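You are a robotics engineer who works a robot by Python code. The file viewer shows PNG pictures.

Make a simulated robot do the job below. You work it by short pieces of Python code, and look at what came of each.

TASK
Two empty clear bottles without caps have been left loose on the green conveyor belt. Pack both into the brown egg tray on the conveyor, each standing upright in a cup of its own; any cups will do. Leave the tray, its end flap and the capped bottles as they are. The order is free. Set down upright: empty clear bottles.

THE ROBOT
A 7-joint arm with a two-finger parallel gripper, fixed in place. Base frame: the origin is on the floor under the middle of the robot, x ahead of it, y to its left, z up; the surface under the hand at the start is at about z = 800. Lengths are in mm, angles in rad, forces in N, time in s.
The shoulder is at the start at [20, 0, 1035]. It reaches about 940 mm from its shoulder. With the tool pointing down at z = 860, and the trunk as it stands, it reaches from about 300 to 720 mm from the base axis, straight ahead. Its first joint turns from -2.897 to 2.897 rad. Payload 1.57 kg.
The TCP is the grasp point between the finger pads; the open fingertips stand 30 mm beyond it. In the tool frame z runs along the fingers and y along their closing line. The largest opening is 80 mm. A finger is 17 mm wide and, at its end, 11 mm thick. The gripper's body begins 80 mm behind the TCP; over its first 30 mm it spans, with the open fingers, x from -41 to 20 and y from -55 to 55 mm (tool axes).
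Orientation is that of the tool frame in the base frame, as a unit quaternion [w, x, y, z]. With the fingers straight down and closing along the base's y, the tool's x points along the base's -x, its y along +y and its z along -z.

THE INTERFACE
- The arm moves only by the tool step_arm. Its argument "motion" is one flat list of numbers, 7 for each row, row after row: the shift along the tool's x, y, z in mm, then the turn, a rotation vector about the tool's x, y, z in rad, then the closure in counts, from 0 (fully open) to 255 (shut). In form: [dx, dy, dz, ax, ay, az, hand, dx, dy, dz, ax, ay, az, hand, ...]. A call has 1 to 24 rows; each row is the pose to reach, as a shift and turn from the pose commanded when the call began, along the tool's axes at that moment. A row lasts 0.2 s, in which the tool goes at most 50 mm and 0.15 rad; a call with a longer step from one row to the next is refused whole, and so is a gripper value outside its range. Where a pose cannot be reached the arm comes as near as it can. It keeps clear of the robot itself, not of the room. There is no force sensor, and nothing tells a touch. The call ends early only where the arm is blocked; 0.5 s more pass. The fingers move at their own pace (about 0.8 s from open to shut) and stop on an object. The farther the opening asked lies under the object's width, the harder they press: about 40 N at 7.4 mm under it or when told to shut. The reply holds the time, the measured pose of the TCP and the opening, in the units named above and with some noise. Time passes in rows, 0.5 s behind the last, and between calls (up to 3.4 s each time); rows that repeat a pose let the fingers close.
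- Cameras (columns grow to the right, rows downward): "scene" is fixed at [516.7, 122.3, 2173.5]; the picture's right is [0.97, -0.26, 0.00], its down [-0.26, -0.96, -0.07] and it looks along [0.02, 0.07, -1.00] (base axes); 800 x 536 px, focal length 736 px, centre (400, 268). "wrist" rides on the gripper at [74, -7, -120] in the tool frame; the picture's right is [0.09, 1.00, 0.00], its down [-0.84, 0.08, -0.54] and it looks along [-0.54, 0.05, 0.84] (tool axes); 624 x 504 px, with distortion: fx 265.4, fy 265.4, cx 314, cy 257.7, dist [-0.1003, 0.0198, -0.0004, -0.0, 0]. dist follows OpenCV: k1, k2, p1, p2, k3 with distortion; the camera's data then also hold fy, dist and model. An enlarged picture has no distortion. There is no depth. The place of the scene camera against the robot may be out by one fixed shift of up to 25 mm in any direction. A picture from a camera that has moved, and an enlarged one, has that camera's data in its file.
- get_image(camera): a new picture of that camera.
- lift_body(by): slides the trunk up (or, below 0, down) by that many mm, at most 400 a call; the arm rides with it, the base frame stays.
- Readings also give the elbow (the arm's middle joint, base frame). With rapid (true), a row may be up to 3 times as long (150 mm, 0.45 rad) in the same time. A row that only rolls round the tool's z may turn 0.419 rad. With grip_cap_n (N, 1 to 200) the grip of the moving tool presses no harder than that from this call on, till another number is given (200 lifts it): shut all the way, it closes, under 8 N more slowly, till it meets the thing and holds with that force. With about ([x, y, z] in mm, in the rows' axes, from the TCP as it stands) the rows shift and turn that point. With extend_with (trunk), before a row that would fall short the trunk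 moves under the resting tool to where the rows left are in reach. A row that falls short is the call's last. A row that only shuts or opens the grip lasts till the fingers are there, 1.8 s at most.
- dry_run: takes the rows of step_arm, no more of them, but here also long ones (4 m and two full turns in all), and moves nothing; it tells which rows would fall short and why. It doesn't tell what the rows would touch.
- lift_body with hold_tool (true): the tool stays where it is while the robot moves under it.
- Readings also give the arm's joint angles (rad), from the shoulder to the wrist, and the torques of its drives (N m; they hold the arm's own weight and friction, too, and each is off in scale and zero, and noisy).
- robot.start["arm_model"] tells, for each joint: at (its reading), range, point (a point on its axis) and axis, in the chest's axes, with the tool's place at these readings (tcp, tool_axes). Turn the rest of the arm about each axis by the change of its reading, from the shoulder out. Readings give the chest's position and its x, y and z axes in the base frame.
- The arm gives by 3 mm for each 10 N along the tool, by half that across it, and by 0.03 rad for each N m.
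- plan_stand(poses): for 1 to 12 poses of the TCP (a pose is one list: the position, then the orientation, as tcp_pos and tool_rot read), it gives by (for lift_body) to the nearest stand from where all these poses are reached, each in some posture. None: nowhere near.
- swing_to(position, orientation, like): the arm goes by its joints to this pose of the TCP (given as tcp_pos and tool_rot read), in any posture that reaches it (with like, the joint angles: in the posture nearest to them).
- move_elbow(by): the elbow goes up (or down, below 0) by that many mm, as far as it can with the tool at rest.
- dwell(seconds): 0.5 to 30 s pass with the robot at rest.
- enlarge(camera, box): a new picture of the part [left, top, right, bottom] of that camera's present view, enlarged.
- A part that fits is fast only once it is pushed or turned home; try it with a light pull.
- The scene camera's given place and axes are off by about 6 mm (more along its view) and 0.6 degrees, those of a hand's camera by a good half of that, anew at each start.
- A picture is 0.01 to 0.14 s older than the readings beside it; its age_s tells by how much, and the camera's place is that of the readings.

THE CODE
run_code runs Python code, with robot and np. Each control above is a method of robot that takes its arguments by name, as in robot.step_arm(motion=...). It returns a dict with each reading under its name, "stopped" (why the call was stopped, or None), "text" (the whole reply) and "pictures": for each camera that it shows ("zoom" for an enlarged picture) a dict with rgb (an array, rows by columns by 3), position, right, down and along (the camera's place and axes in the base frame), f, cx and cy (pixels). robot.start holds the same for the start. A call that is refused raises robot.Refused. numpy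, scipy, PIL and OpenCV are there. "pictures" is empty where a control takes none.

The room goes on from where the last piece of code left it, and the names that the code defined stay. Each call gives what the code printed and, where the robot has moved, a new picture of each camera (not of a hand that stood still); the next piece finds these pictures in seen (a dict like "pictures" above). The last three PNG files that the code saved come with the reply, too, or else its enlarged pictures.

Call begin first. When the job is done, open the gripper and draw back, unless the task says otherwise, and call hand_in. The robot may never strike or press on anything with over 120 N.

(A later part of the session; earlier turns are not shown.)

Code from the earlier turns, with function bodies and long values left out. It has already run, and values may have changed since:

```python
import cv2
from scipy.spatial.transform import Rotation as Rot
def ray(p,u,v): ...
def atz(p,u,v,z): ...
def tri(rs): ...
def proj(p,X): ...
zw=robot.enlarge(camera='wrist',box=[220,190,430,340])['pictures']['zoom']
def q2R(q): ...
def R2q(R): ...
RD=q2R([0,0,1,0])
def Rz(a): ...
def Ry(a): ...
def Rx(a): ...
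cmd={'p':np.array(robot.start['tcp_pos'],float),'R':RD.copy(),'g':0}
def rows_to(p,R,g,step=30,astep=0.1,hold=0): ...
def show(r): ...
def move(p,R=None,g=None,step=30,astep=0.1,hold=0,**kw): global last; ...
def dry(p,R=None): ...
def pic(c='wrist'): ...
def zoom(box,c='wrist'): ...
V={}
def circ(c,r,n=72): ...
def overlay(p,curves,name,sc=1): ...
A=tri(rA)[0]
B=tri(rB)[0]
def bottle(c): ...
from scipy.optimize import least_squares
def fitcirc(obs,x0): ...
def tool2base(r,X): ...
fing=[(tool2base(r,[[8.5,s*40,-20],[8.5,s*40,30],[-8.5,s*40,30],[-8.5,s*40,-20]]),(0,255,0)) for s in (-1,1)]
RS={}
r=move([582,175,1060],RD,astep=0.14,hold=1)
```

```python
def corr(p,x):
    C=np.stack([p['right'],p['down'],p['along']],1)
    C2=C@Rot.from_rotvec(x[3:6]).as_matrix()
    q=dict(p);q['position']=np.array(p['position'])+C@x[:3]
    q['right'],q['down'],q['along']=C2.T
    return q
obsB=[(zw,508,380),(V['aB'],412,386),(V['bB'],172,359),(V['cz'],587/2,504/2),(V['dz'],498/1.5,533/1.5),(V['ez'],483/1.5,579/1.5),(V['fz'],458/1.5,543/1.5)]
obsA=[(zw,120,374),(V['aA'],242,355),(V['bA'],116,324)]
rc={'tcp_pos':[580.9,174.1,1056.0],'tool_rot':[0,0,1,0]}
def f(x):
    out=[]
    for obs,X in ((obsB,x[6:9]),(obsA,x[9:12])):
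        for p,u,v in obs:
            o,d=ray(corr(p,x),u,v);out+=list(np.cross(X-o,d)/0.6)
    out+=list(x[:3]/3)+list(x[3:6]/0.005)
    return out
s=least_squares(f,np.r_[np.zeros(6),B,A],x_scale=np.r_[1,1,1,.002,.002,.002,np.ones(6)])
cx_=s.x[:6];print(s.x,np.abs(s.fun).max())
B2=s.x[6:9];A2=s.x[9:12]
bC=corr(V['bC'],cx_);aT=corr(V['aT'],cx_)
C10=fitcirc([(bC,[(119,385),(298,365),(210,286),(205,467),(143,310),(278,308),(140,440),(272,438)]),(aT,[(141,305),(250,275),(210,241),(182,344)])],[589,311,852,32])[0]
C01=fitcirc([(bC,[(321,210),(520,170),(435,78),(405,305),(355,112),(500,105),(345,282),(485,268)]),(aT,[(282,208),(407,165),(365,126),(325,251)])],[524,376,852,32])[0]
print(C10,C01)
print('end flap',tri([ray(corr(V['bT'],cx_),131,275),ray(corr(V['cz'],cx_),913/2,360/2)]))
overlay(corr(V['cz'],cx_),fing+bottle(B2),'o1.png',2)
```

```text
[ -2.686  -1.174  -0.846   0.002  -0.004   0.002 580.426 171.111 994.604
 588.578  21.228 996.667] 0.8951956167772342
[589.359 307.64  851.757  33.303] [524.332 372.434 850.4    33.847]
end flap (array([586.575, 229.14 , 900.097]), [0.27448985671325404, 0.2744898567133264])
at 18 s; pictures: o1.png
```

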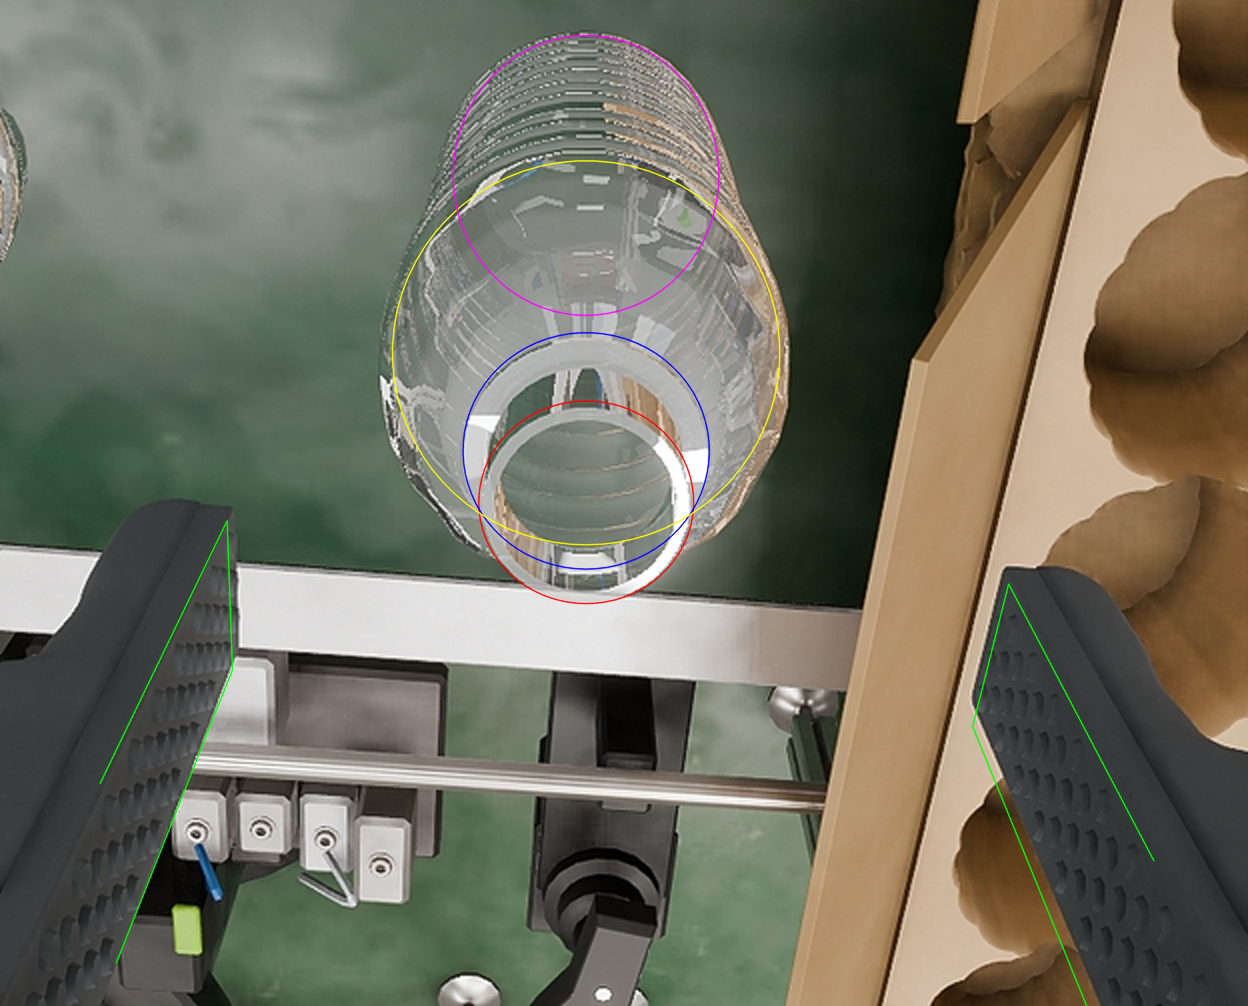

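```python
r=move([581,171.2,1040],step=20,hold=1)
r=move([581,171.2,985],step=15,hold=1)
r=move([581,171.2,942],step=10,hold=1)
V['g']=pic();V['gz']=zoom([200,140,430,360])
```

```text
t 18.4 pos [580.3, 171.9, 1040.4] rot [0.001, 0.0, 1.0, 0.0] w 80.1 stopped None
  q [-0.288, 0.649, 0.017, 1.297, -0.012, 1.192, 0.305] tau [-0.06, -18.54, 0.48, -5.57, -0.03, 0.01, -0.05]
t 19.7 pos [579.6, 170.7, 985.3] rot [0.001, 0.0, 1.0, 0.0] w 80.1 stopped None
  q [-0.286, 0.702, 0.016, 1.368, -0.014, 1.07, 0.304] tau [0.13, -18.57, 0.36, -5.25, -0.11, -0.03, -0.03]
t 21.0 pos [580.0, 173.1, 943.1] rot [0.001, 0.0, 1.0, 0.0] w 80.1 stopped None
  q [-0.288, 0.761, 0.016, 1.395, -0.014, 0.984, 0.305] tau [-0.51, -18.86, 0.23, -5.3, -0.08, -0.07, -0.04]
at 21 s; pictures: scene, wrist, 052_zoom.png
```

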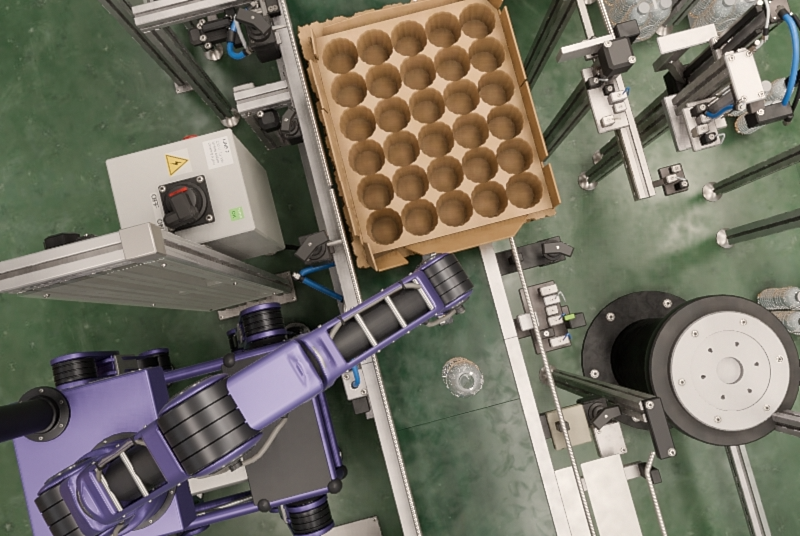

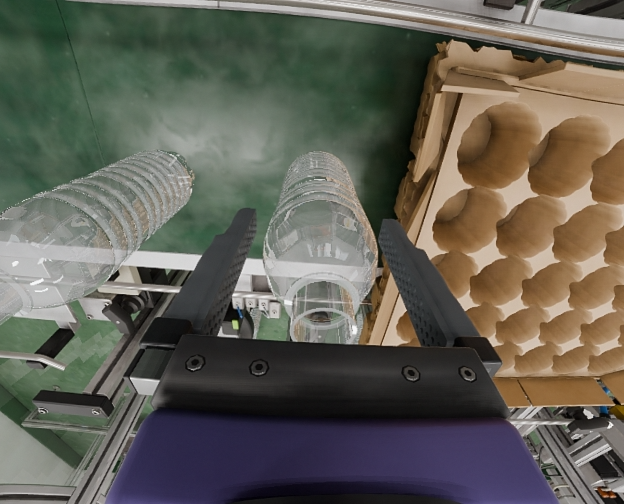

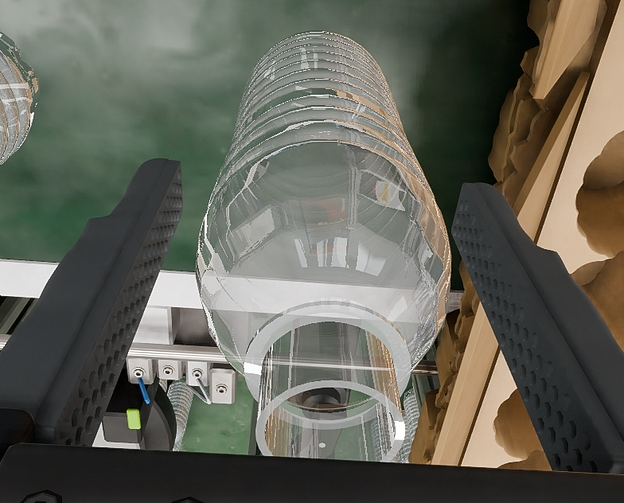

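```python
def intool(p,X):
    # tool frame from the picture's own (uncorrected) camera pose
    C=np.stack([p['right'],p['down'],p['along']],1)
    Rt=C@CT.T; pt=np.array(p['position'])-Rt@PT
    return Rt.T@(np.array(X)-pt),pt,Rt
W=robot.start['pictures']['wrist']
CT=RD.T@np.stack([W['right'],W['down'],W['along']],1)
PT=np.mean([q2R(RS[k]['tool_rot']).T@(np.array(V[k]['position'])-RS[k]['tcp_pos']) for k in 'def'],0);print(PT)
X=atz(corr(V['gz'],cx_),331,432,994.6);print(X,intool(V['gz'],X)[:2])
r=move(cmd['p'],g=255,hold=4,grip_cap_n=7)
V['h']=pic();V['hz']=zoom([200,140,430,360])
```

```text
[  72.905   -7.282 -120.352]
[581.833 172.929 994.6  ] (array([ -2.423,   0.129, -51.519]), array([579.49 , 172.868, 943.075]))
t 23.8 pos [580.0, 173.0, 943.2] rot [0.001, 0.0, 1.0, 0.0] w 58.2 stopped None
  q [-0.288, 0.761, 0.016, 1.395, -0.014, 0.984, 0.305] tau [-0.11, -18.73, 0.12, -5.35, -0.13, 0.06, -0.01]
at 24 s; pictures: scene, wrist, 056_zoom.png
```

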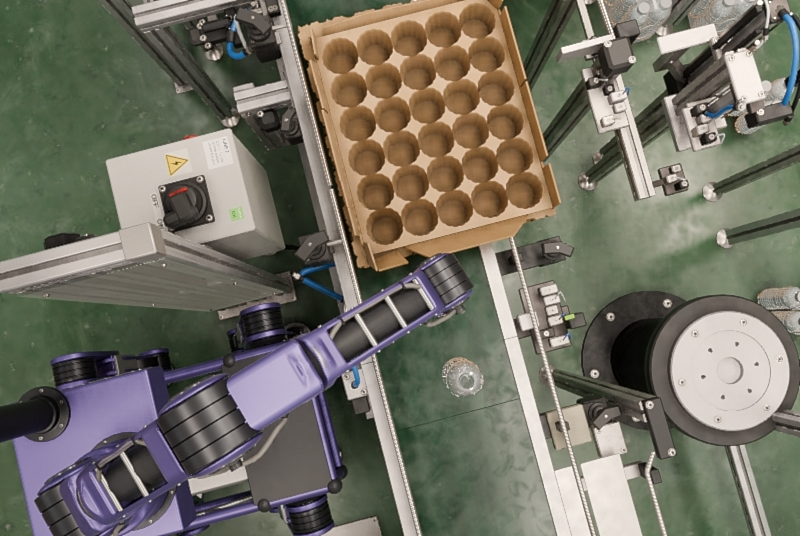

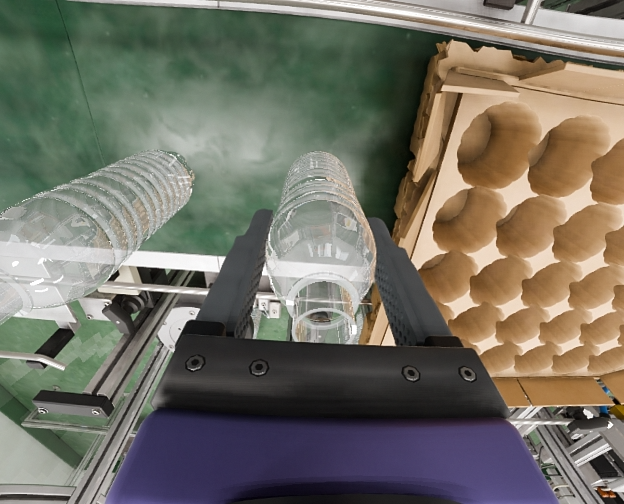

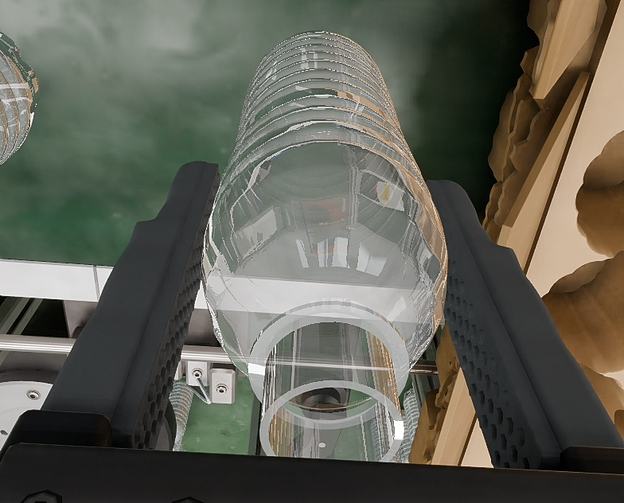

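```python
r=move([581,171.2,962],step=7)
r=move([581,171.2,1085],step=20,hold=1)
V['i']=pic();V['iz']=zoom([200,140,430,360])
```

```text
t 24.8 pos [579.7, 171.7, 962.3] rot [0.001, 0.0, 1.0, 0.0] w 58.2 stopped None
  q [-0.288, 0.735, 0.016, 1.381, -0.014, 1.025, 0.305] tau [0.05, -19.05, 0.11, -5.93, -0.03, 0.12, -0.06]
t 26.7 pos [582.0, 171.9, 1085.7] rot [0.001, 0.0, 1.0, 0.0] w 58.2 stopped None
  q [-0.288, 0.623, 0.017, 1.208, -0.012, 1.309, 0.304] tau [0.06, -18.21, 0.04, -6.18, -0.11, 0.03, 0.02]
at 27 s; pictures: scene, wrist, 061_zoom.png
```

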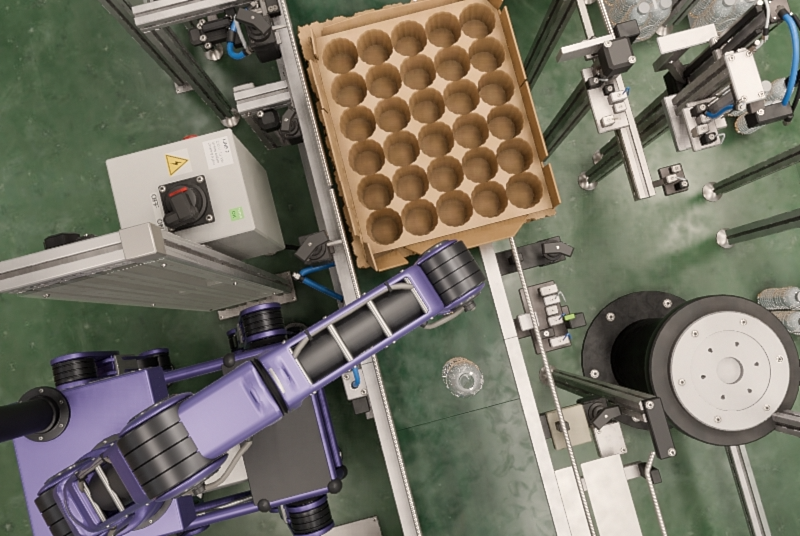

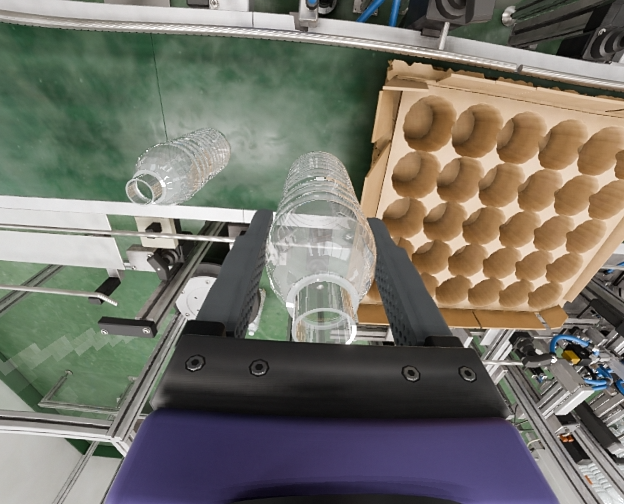

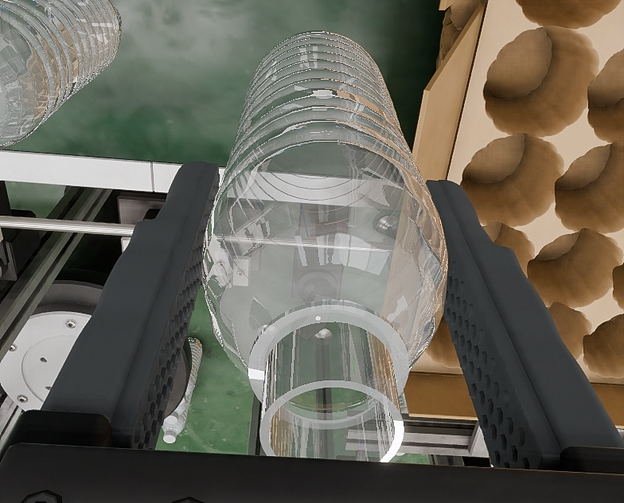

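```python
r=move([524,372.4,1085],step=20,hold=1)
r=move([524,372.4,1018],step=15,hold=1)
V['j']=pic();V['jz']=zoom([250,85,390,200])
def cups(z=851):
    return [(circ([524.3+65*i,307.4+65*j,z],33),(0,255,0)) for i in range(2) for j in range(3)]
p=np.array(r['tcp_pos'])
overlay(corr(V['jz'],cx_),cups()+[(circ(p+[0,0,-133],29),(255,0,255))],'o1.png',2)
```

```text
t 29.2 pos [523.6, 372.9, 1084.3] rot [0.001, 0.0, 1.0, -0.001] w 58.2 stopped None
  q [-0.613, 0.764, 0.052, 0.965, -0.038, 1.412, 0.656] tau [0.39, -19.29, 0.05, -5.85, -0.11, -0.05, -0.05]
t 30.6 pos [523.5, 372.2, 1018.7] rot [0.001, 0.0, 1.0, 0.0] w 58.2 stopped None
  q [-0.609, 0.798, 0.051, 1.098, -0.04, 1.246, 0.656] tau [0.59, -19.82, -0.02, -6.33, -0.12, 0.12, 0.01]
at 31 s; pictures: scene, wrist, o1.png
```

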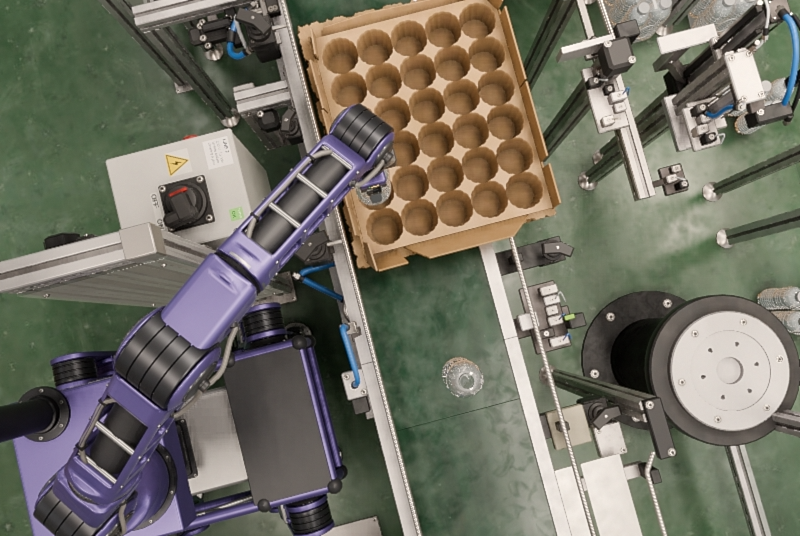

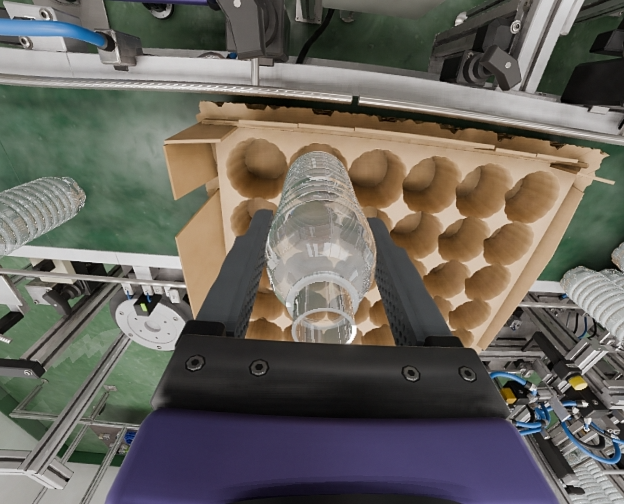

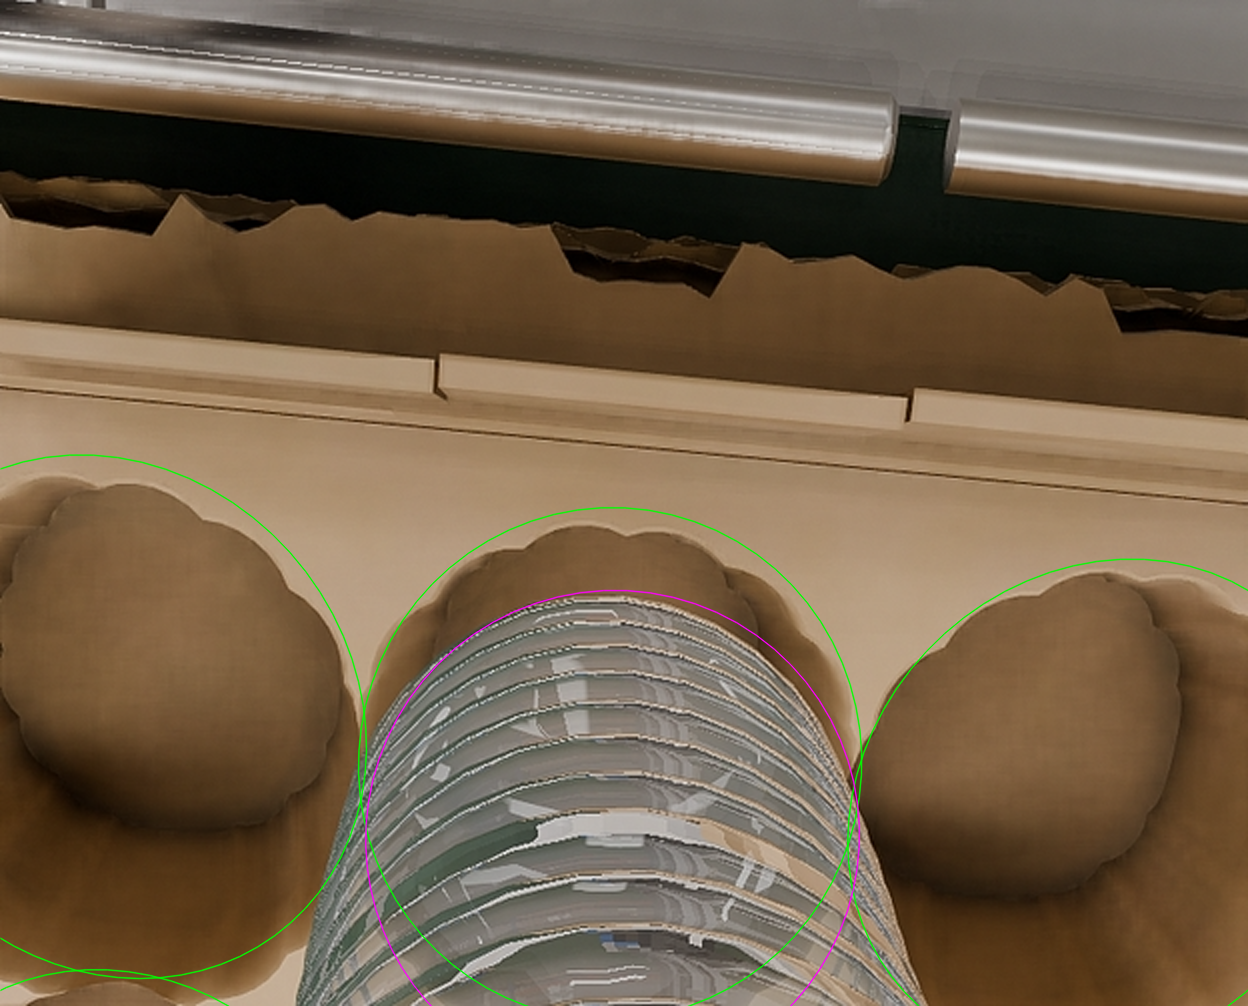

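```python
T0=zoom([280,0,580,290],'scene')
r=move([524.6,372.4,975],step=8,hold=1)
V['k1']=zoom([200,120,430,360])
r=move([524.6,372.4,960],step=4,hold=1)
V['k2']=zoom([200,120,430,360])
```

```text
t 32.1 pos [523.7, 371.2, 975.2] rot [0.001, 0.0, 1.0, -0.001] w 58.2 stopped None
  q [-0.609, 0.84, 0.049, 1.147, -0.042, 1.155, 0.658] tau [-0.06, -20.79, 0.49, -5.72, 0.0, -0.09, -0.05]
t 33.3 pos [525.3, 371.6, 960.0] rot [0.001, 0.0, 1.0, 0.0] w 58.2 stopped None
  q [-0.611, 0.857, 0.049, 1.161, -0.042, 1.124, 0.66] tau [0.13, -19.87, 0.15, -5.69, -0.02, -0.04, -0.09]
at 33 s; pictures: scene, wrist, 068_zoom.png, 070_zoom.png, 072_zoom.png
```

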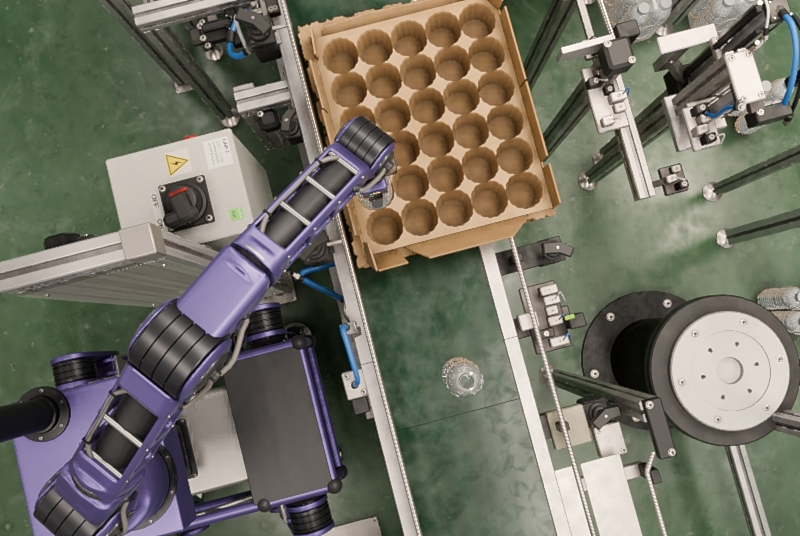

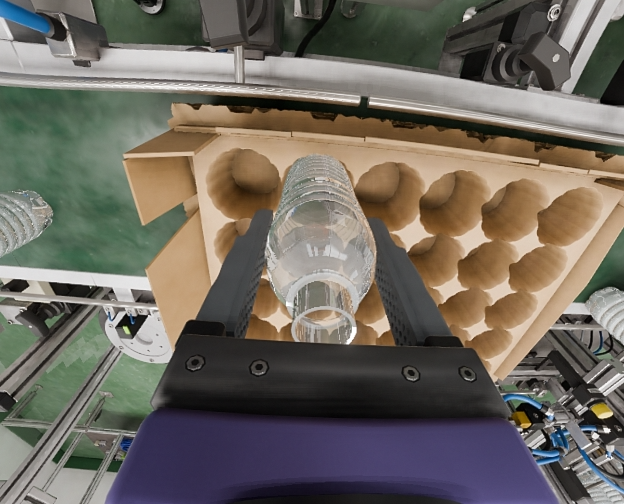

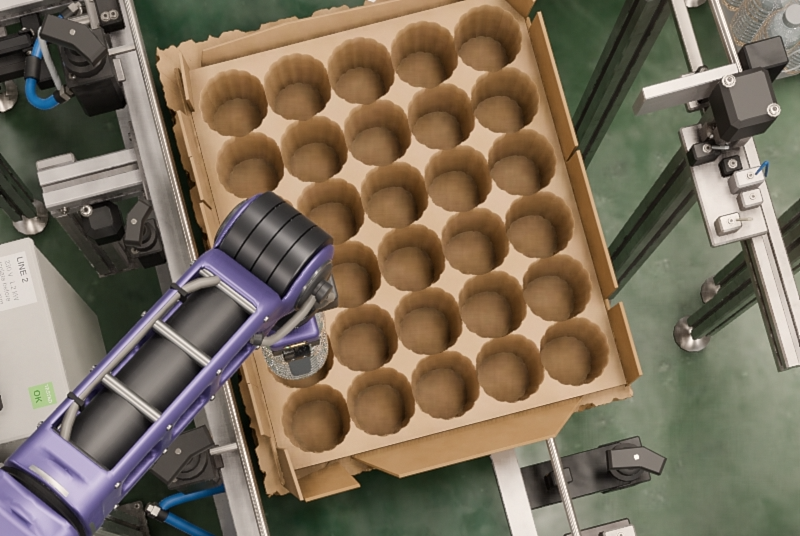

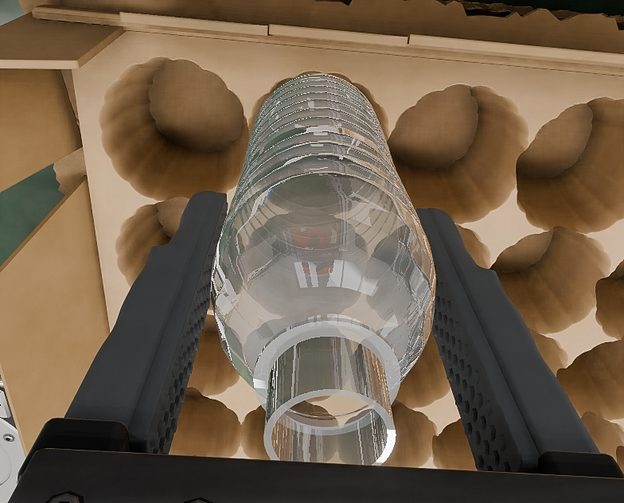

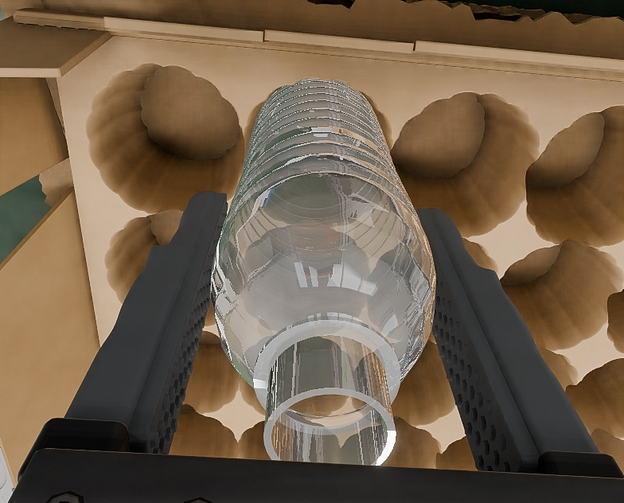

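```python
def shift(a,b,box):
    x0,y0,x1,y1=box;m=14
    ga=cv2.cvtColor(a['rgb'],cv2.COLOR_RGB2GRAY).astype(np.float32);gb=cv2.cvtColor(b['rgb'],cv2.COLOR_RGB2GRAY).astype(np.float32)
    res=cv2.matchTemplate(gb[y0-m:y1+m,x0-m:x1+m],ga[y0:y1,x0:x1],cv2.TM_CCOEFF_NORMED)
    _,mx,_,loc=cv2.minMaxLoc(res);return loc[0]-m,loc[1]-m,round(mx,2)
box=(255,315,405,450)
print(shift(V['k1'],V['k2'],box))
for z in [956,953,950,947]:
    r=move([524.6,372.4,z],step=3,hold=1)
    zz=zoom([200,120,430,360]);sh=shift(V['k2'],zz,box);print(z,sh)
    if abs(sh[1])>=3 or abs(sh[0])>=3: break
```

```text
(0, -1, 0.79)
t 34.0 pos [524.3, 373.5, 956.4] rot [0.001, 0.0, 1.0, 0.0] w 58.2 stopped None
  q [-0.611, 0.86, 0.049, 1.162, -0.042, 1.119, 0.66] tau [-0.1, -19.61, 0.49, -5.9, -0.08, -0.02, -0.08]
956 (0, 0, 0.94)
t 34.5 pos [525.6, 371.8, 953.0] rot [0.001, 0.0, 1.0, 0.0] w 58.2 stopped None
  q [-0.611, 0.866, 0.049, 1.164, -0.042, 1.112, 0.66] tau [-0.15, -20.32, 0.48, -5.89, -0.17, 0.02, 0.01]
953 (0, 0, 0.89)
t 35.0 pos [523.5, 373.7, 950.6] rot [0.001, 0.0, 1.0, 0.0] w 58.2 stopped None
  q [-0.611, 0.869, 0.047, 1.168, -0.042, 1.105, 0.66] tau [-0.2, -20.27, 0.24, -5.34, -0.06, -0.02, -0.01]
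950 (0, 0, 0.86)
t 35.5 pos [523.8, 373.5, 948.2] rot [0.001, 0.0, 1.0, 0.0] w 58.2 stopped None
  q [-0.611, 0.871, 0.047, 1.169, -0.042, 1.101, 0.66] tau [-0.17, -19.0, 0.07, -5.92, -0.06, 0.08, -0.03]
947 (0, 0, 0.84)
at 36 s; pictures: scene, wrist, 077_zoom.png, 079_zoom.png, 081_zoom.png
```

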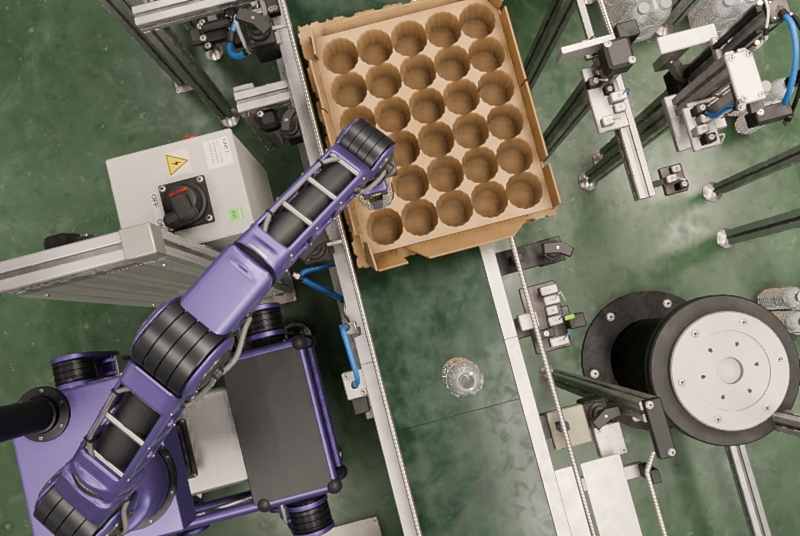

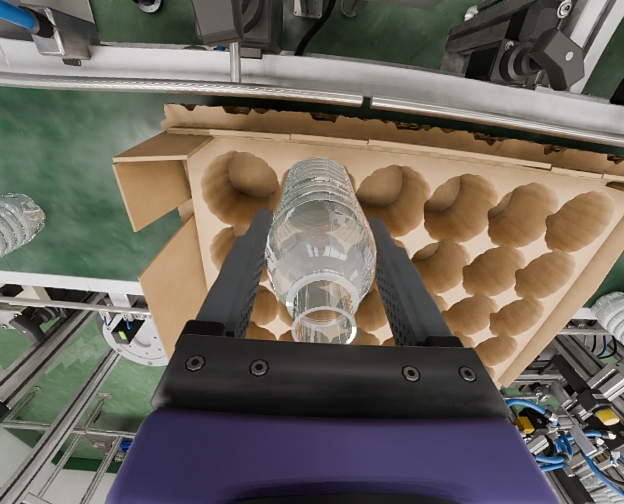

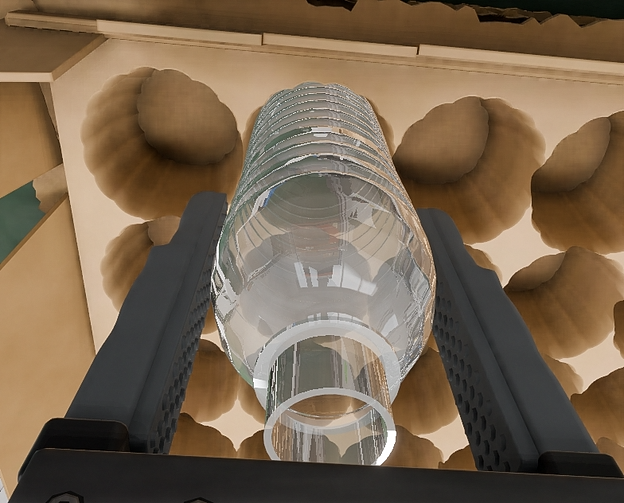

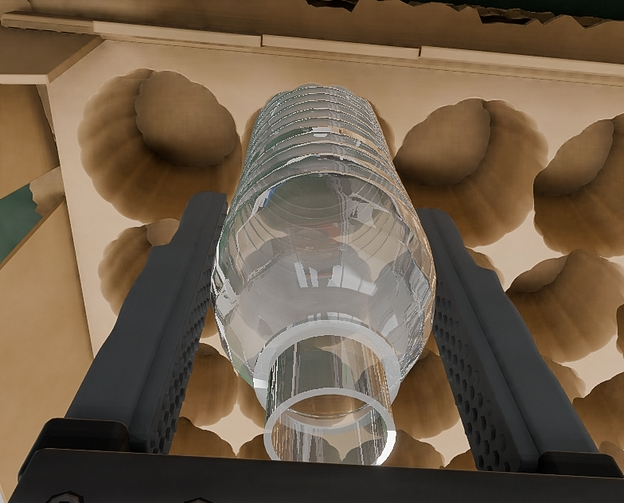

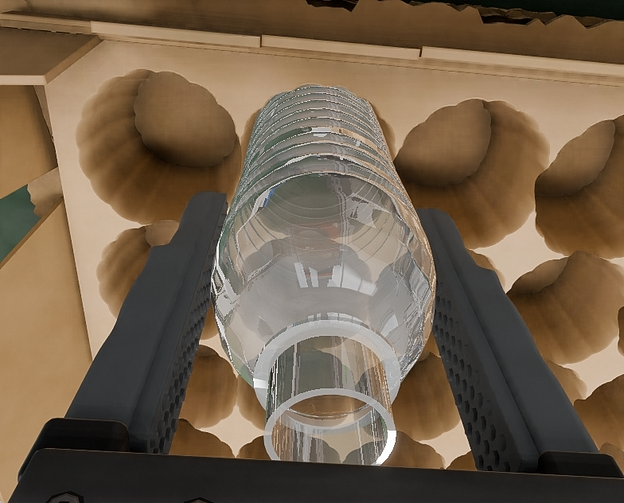

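```python
def tau(n=6):
    return np.mean([robot.get_image(camera='wrist')['joint torques'] for i in range(n)],0)
print(tau())
for z in [945]:
    r=move([524.6,372.4,z],step=3,hold=1)
    zz=zoom([200,120,430,360]);sh=shift(V['k2'],zz,box);print(z,sh,tau())
```

```text
Traceback (most recent call last):
  File "code19", line 4, in <module>
    print(tau())
          ~~~^^
  File "code19", line 3, in tau
    return np.mean([robot.get_image(camera='wrist')['joint torques'] for i in range(n)],0)
                    ~~~~~~~~~~~~~~~~~~~~~~~~~~~~~~~^^^^^^^^^^^^^^^^^
KeyError: 'joint torques'
at 36 s; pictures: none, as the robot has not moved
```

```python
def tau(n=4):
    return np.mean([robot.dwell(seconds=0.5)['joint torques'] for i in range(n)],0)
print(tau())
for z in [945]:
    r=move([524.6,372.4,z],step=3,hold=1)
    zz=zoom([200,120,430,360]);sh=shift(V['k2'],zz,box);print(z,sh,tau())
```

```text
[ -0.068 -18.762   0.338  -5.067  -0.06    0.075  -0.033]
t 38.0 pos [525.8, 371.4, 948.5] rot [0.001, 0.0, 1.0, 0.0] w 58.4 stopped None
  q [-0.611, 0.873, 0.047, 1.169, -0.042, 1.1, 0.66] tau [0.03, -16.62, 0.32, -4.01, 0.0, 0.03, -0.07]
945 (0, 4, 0.81) [ -0.075 -17.48    0.11   -4.205  -0.065   0.18   -0.035]
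at 40 s; pictures: scene, wrist, 089_zoom.png
```

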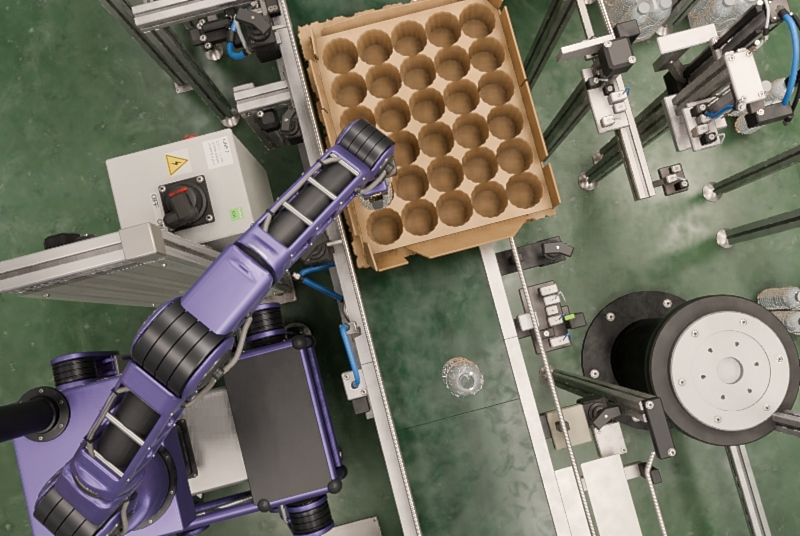

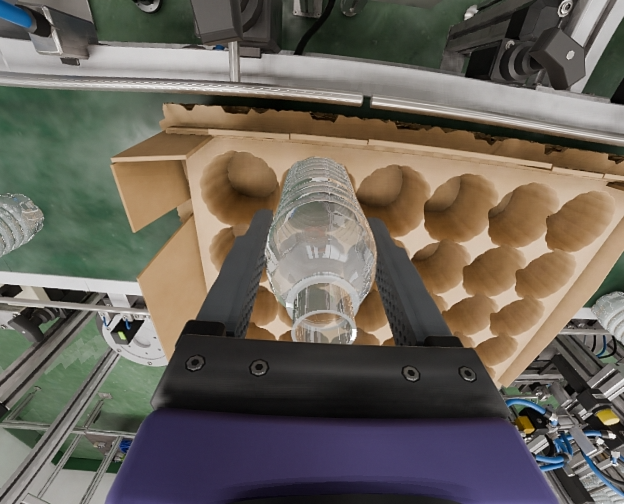

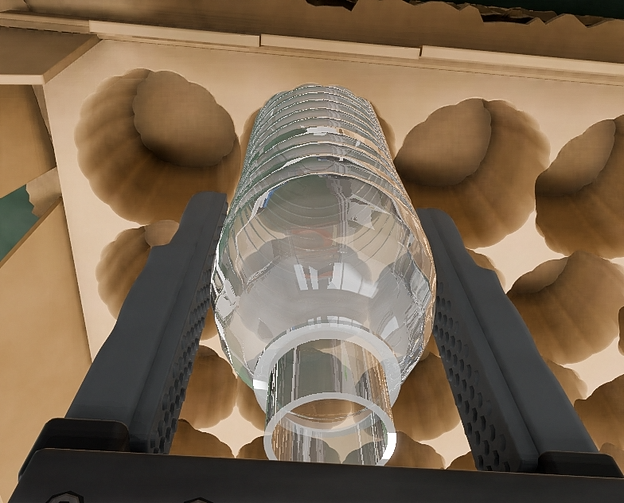

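```python
r=move([524.6,372.4,946.5],hold=1)
r=move(cmd['p'],g=0,hold=2)
V['l']=zoom([200,120,430,360])
assert r['width']>78
r=move([524.6,372.4,1000],step=12)
r=move([524.6,372.4,1085],step=25,hold=1)
V['m']=zoom([240,130,390,270])
```

```text
t 40.5 pos [525.9, 371.6, 948.2] rot [0.001, 0.0, 1.0, 0.0] w 58.4 stopped None
  q [-0.611, 0.873, 0.049, 1.168, -0.042, 1.1, 0.66] tau [-0.31, -18.27, 0.38, -4.97, -0.13, 0.21, -0.03]
t 41.7 pos [525.2, 373.6, 945.9] rot [0.001, 0.0, 1.0, 0.0] w 80.2 stopped None
  q [-0.611, 0.874, 0.047, 1.169, -0.042, 1.098, 0.66] tau [0.03, -20.48, 0.86, -5.89, -0.08, 0.04, -0.06]
t 43.1 pos [523.9, 373.3, 1000.9] rot [0.001, 0.0, 1.0, 0.0] w 80.2 stopped None
  q [-0.611, 0.817, 0.049, 1.117, -0.04, 1.208, 0.656] tau [-0.46, -19.52, 0.24, -6.17, -0.09, 0.09, -0.04]
t 44.3 pos [524.2, 371.8, 1085.4] rot [0.001, 0.0, 1.0, 0.0] w 80.2 stopped None
  q [-0.613, 0.766, 0.051, 0.965, -0.037, 1.41, 0.654] tau [-0.08, -19.12, 0.14, -5.98, -0.04, 0.07, -0.02]
at 44 s; pictures: scene, wrist, 097_zoom.png, 100_zoom.png
```

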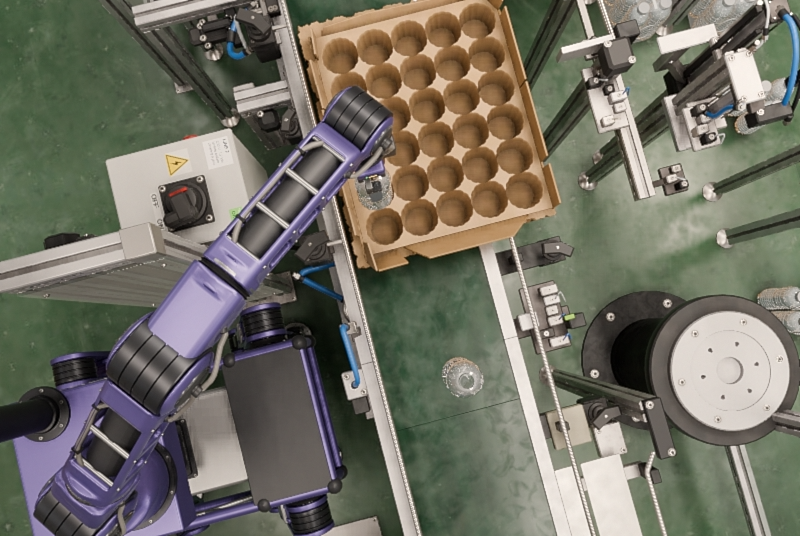

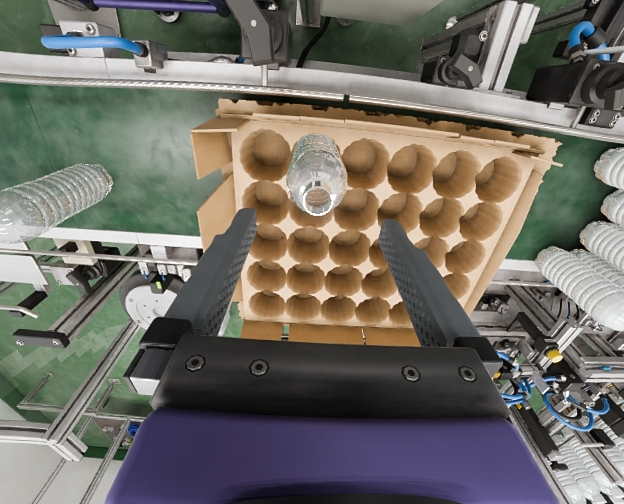

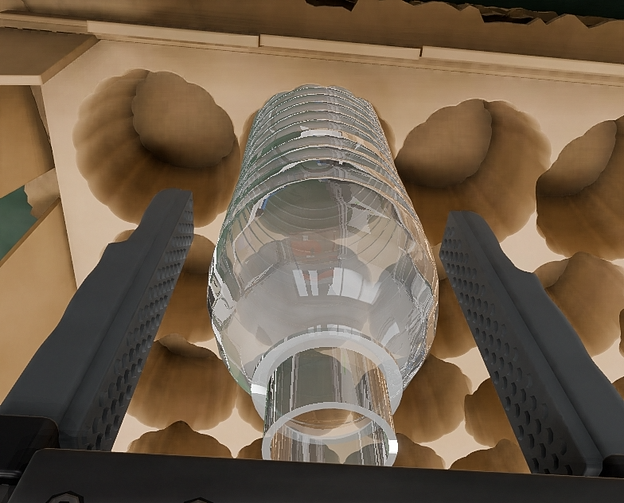

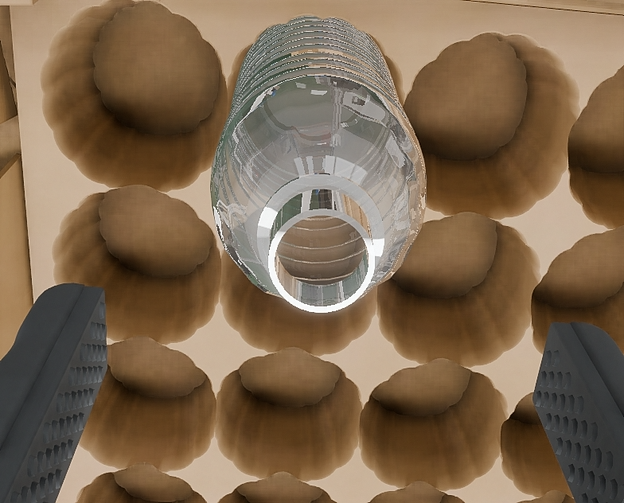

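```python
print('mouth 1',atz(corr(V['m'],cx_),321,260,1000))
r=move([589,21.3,1085],step=30)
r=move([589,21.3,1045],step=20,hold=1)
V['n']=zoom([255,130,375,250])
overlay(corr(V['n'],cx_),bottle(A2),'o1.png',1.5)
```

```text
mouth 1 [ 525.527  373.342 1000.   ]
t 47.2 pos [588.5, 20.7, 1083.1] rot [0.001, 0.0, 1.0, 0.0] w 80.2 stopped None
  q [-0.051, 0.569, -0.023, 1.306, 0.016, 1.267, 0.024] tau [-0.16, -17.0, -0.34, -6.12, -0.17, 0.09, -0.07]
t 48.0 pos [590.0, 20.9, 1043.8] rot [0.001, 0.0, 1.0, 0.0] w 80.2 stopped None
  q [-0.051, 0.6, -0.021, 1.374, 0.014, 1.168, 0.026] tau [-0.49, -16.79, 0.05, -6.02, -0.12, 0.06, -0.06]
at 48 s; pictures: scene, wrist, o1.png
```

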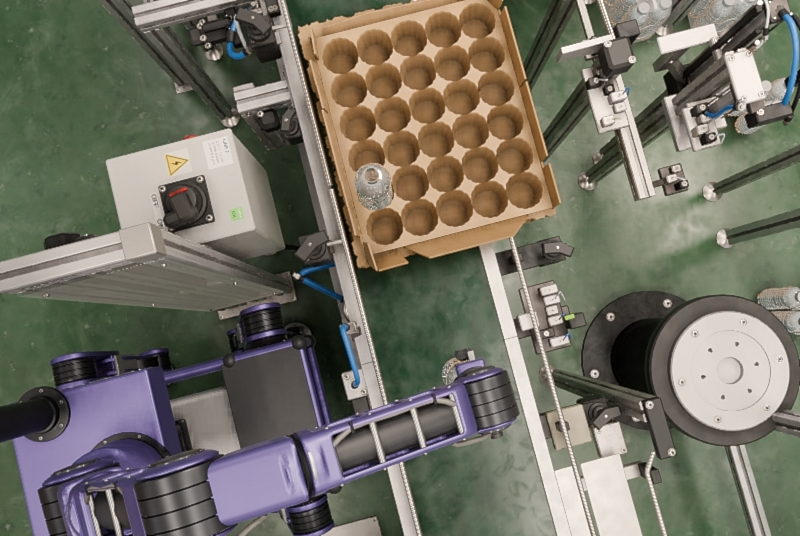

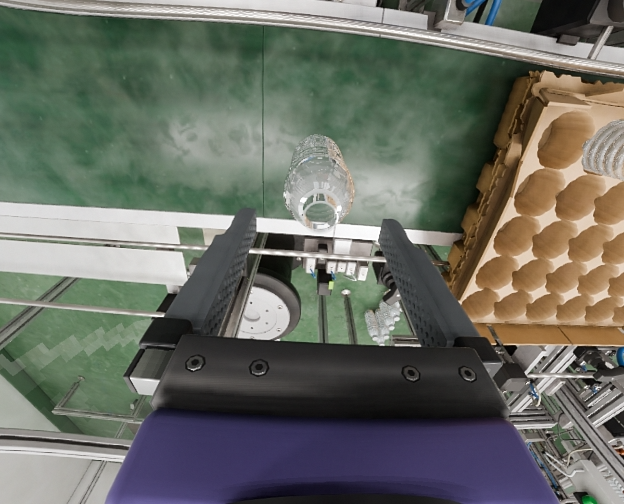

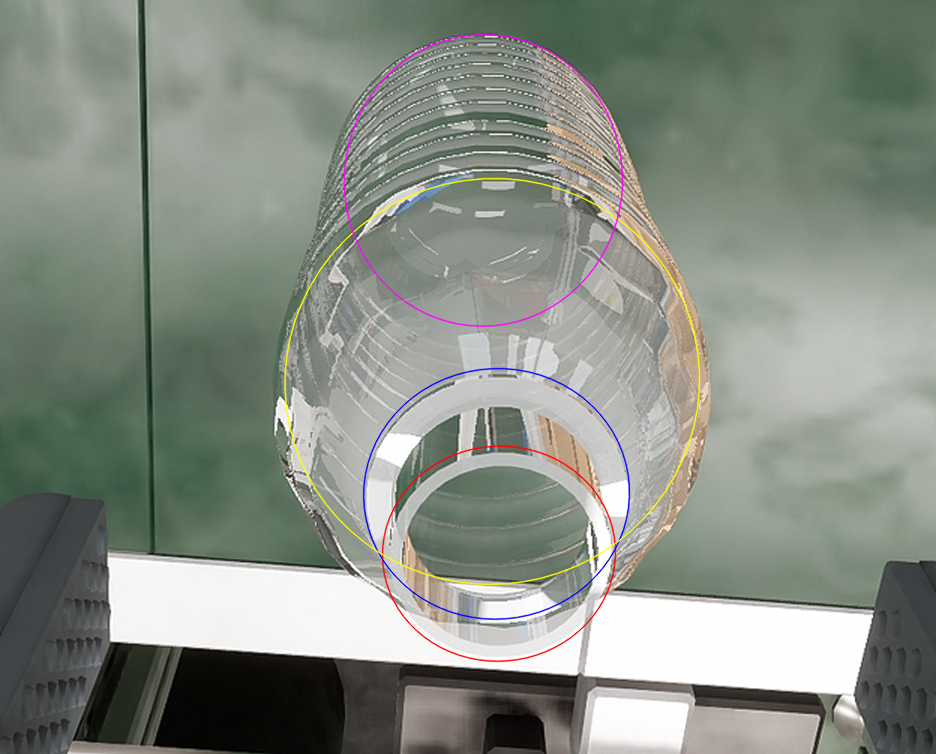

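```python
r=move([589.3,21.3,985],step=15,hold=1)
r=move([589.3,21.3,942],step=10,hold=1)
V['o']=zoom([200,140,430,360])
print(shift(V['gz'],V['o'],(245,295,415,440)))
```

```text
t 49.4 pos [590.3, 21.9, 983.9] rot [0.001, 0.0, 1.0, 0.0] w 80.2 stopped None
  q [-0.052, 0.665, -0.019, 1.442, 0.016, 1.035, 0.028] tau [-0.21, -18.02, -0.04, -5.12, -0.09, 0.03, -0.01]
t 51.0 pos [589.5, 21.0, 940.2] rot [0.001, 0.0, 1.0, 0.0] w 80.2 stopped None
  q [-0.051, 0.721, -0.019, 1.475, 0.016, 0.946, 0.026] tau [-0.56, -18.28, -0.08, -5.27, -0.08, -0.05, 0.01]
(1, -1, 0.72)
at 51 s; pictures: scene, wrist, 108_zoom.png
```

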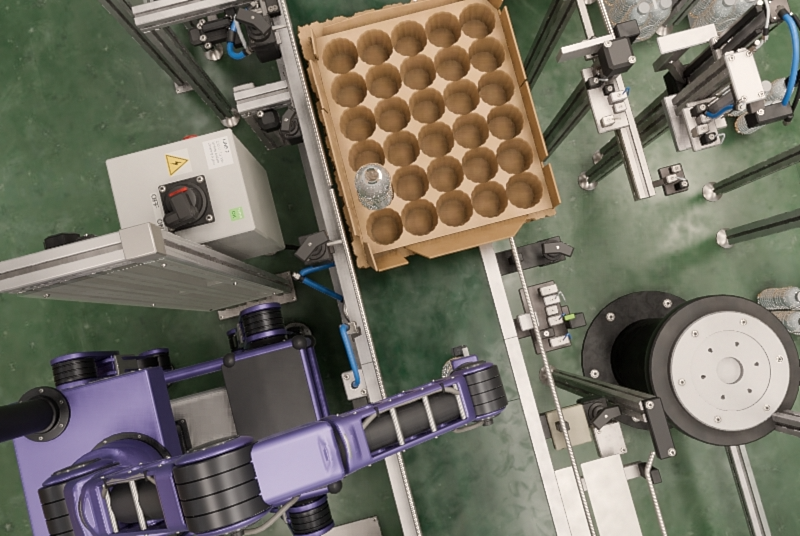

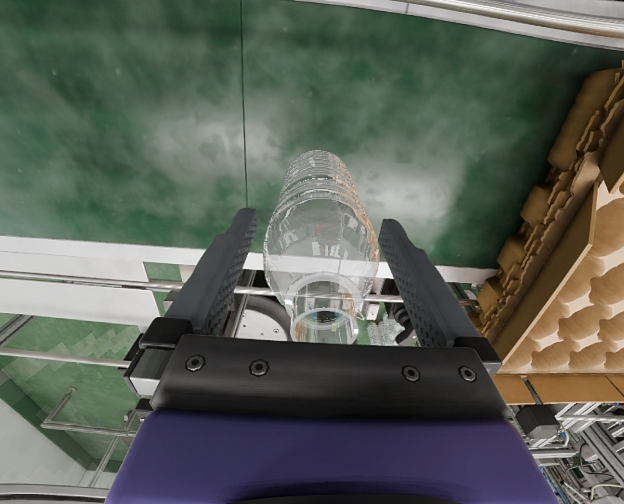

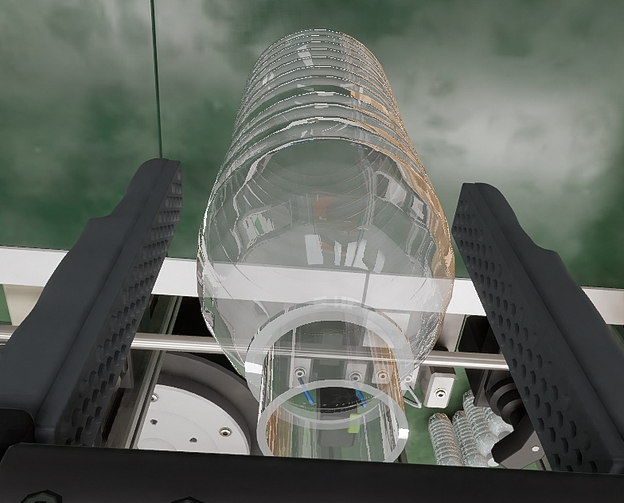

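```python
r=move(cmd['p'],g=255,hold=4,grip_cap_n=7)
assert 55<r['width']<62
V['p']=zoom([200,140,430,360])
r=move([589.3,21.3,962],step=7)
r=move([589.3,21.3,1085],step=20,hold=1)
V['q']=zoom([200,140,430,360])
print(shift(V['o'],V['p'],(245,295,415,440)),shift(V['p'],V['q'],(245,295,415,440)))
```

```text
t 53.3 pos [589.5, 21.0, 940.3] rot [0.001, 0.0, 1.0, 0.0] w 59.1 stopped None
  q [-0.052, 0.721, -0.019, 1.475, 0.016, 0.944, 0.028] tau [-0.17, -18.1, 0.06, -5.45, -0.02, 0.05, -0.02]
t 54.3 pos [589.2, 22.8, 961.0] rot [0.001, 0.0, 1.0, 0.0] w 59.1 stopped None
  q [-0.052, 0.691, -0.019, 1.463, 0.016, 0.986, 0.028] tau [0.0, -17.95, -0.55, -5.65, -0.08, 0.15, 0.03]
t 56.1 pos [589.1, 22.8, 1085.1] rot [0.001, 0.0, 1.0, 0.0] w 59.1 stopped None
  q [-0.052, 0.569, -0.019, 1.302, 0.012, 1.269, 0.031] tau [-0.12, -16.91, -0.2, -6.06, -0.13, -0.05, -0.07]
(2, 0, 0.85) (0, 0, 0.63)
at 56 s; pictures: scene, wrist, 111_zoom.png, 114_zoom.png
```

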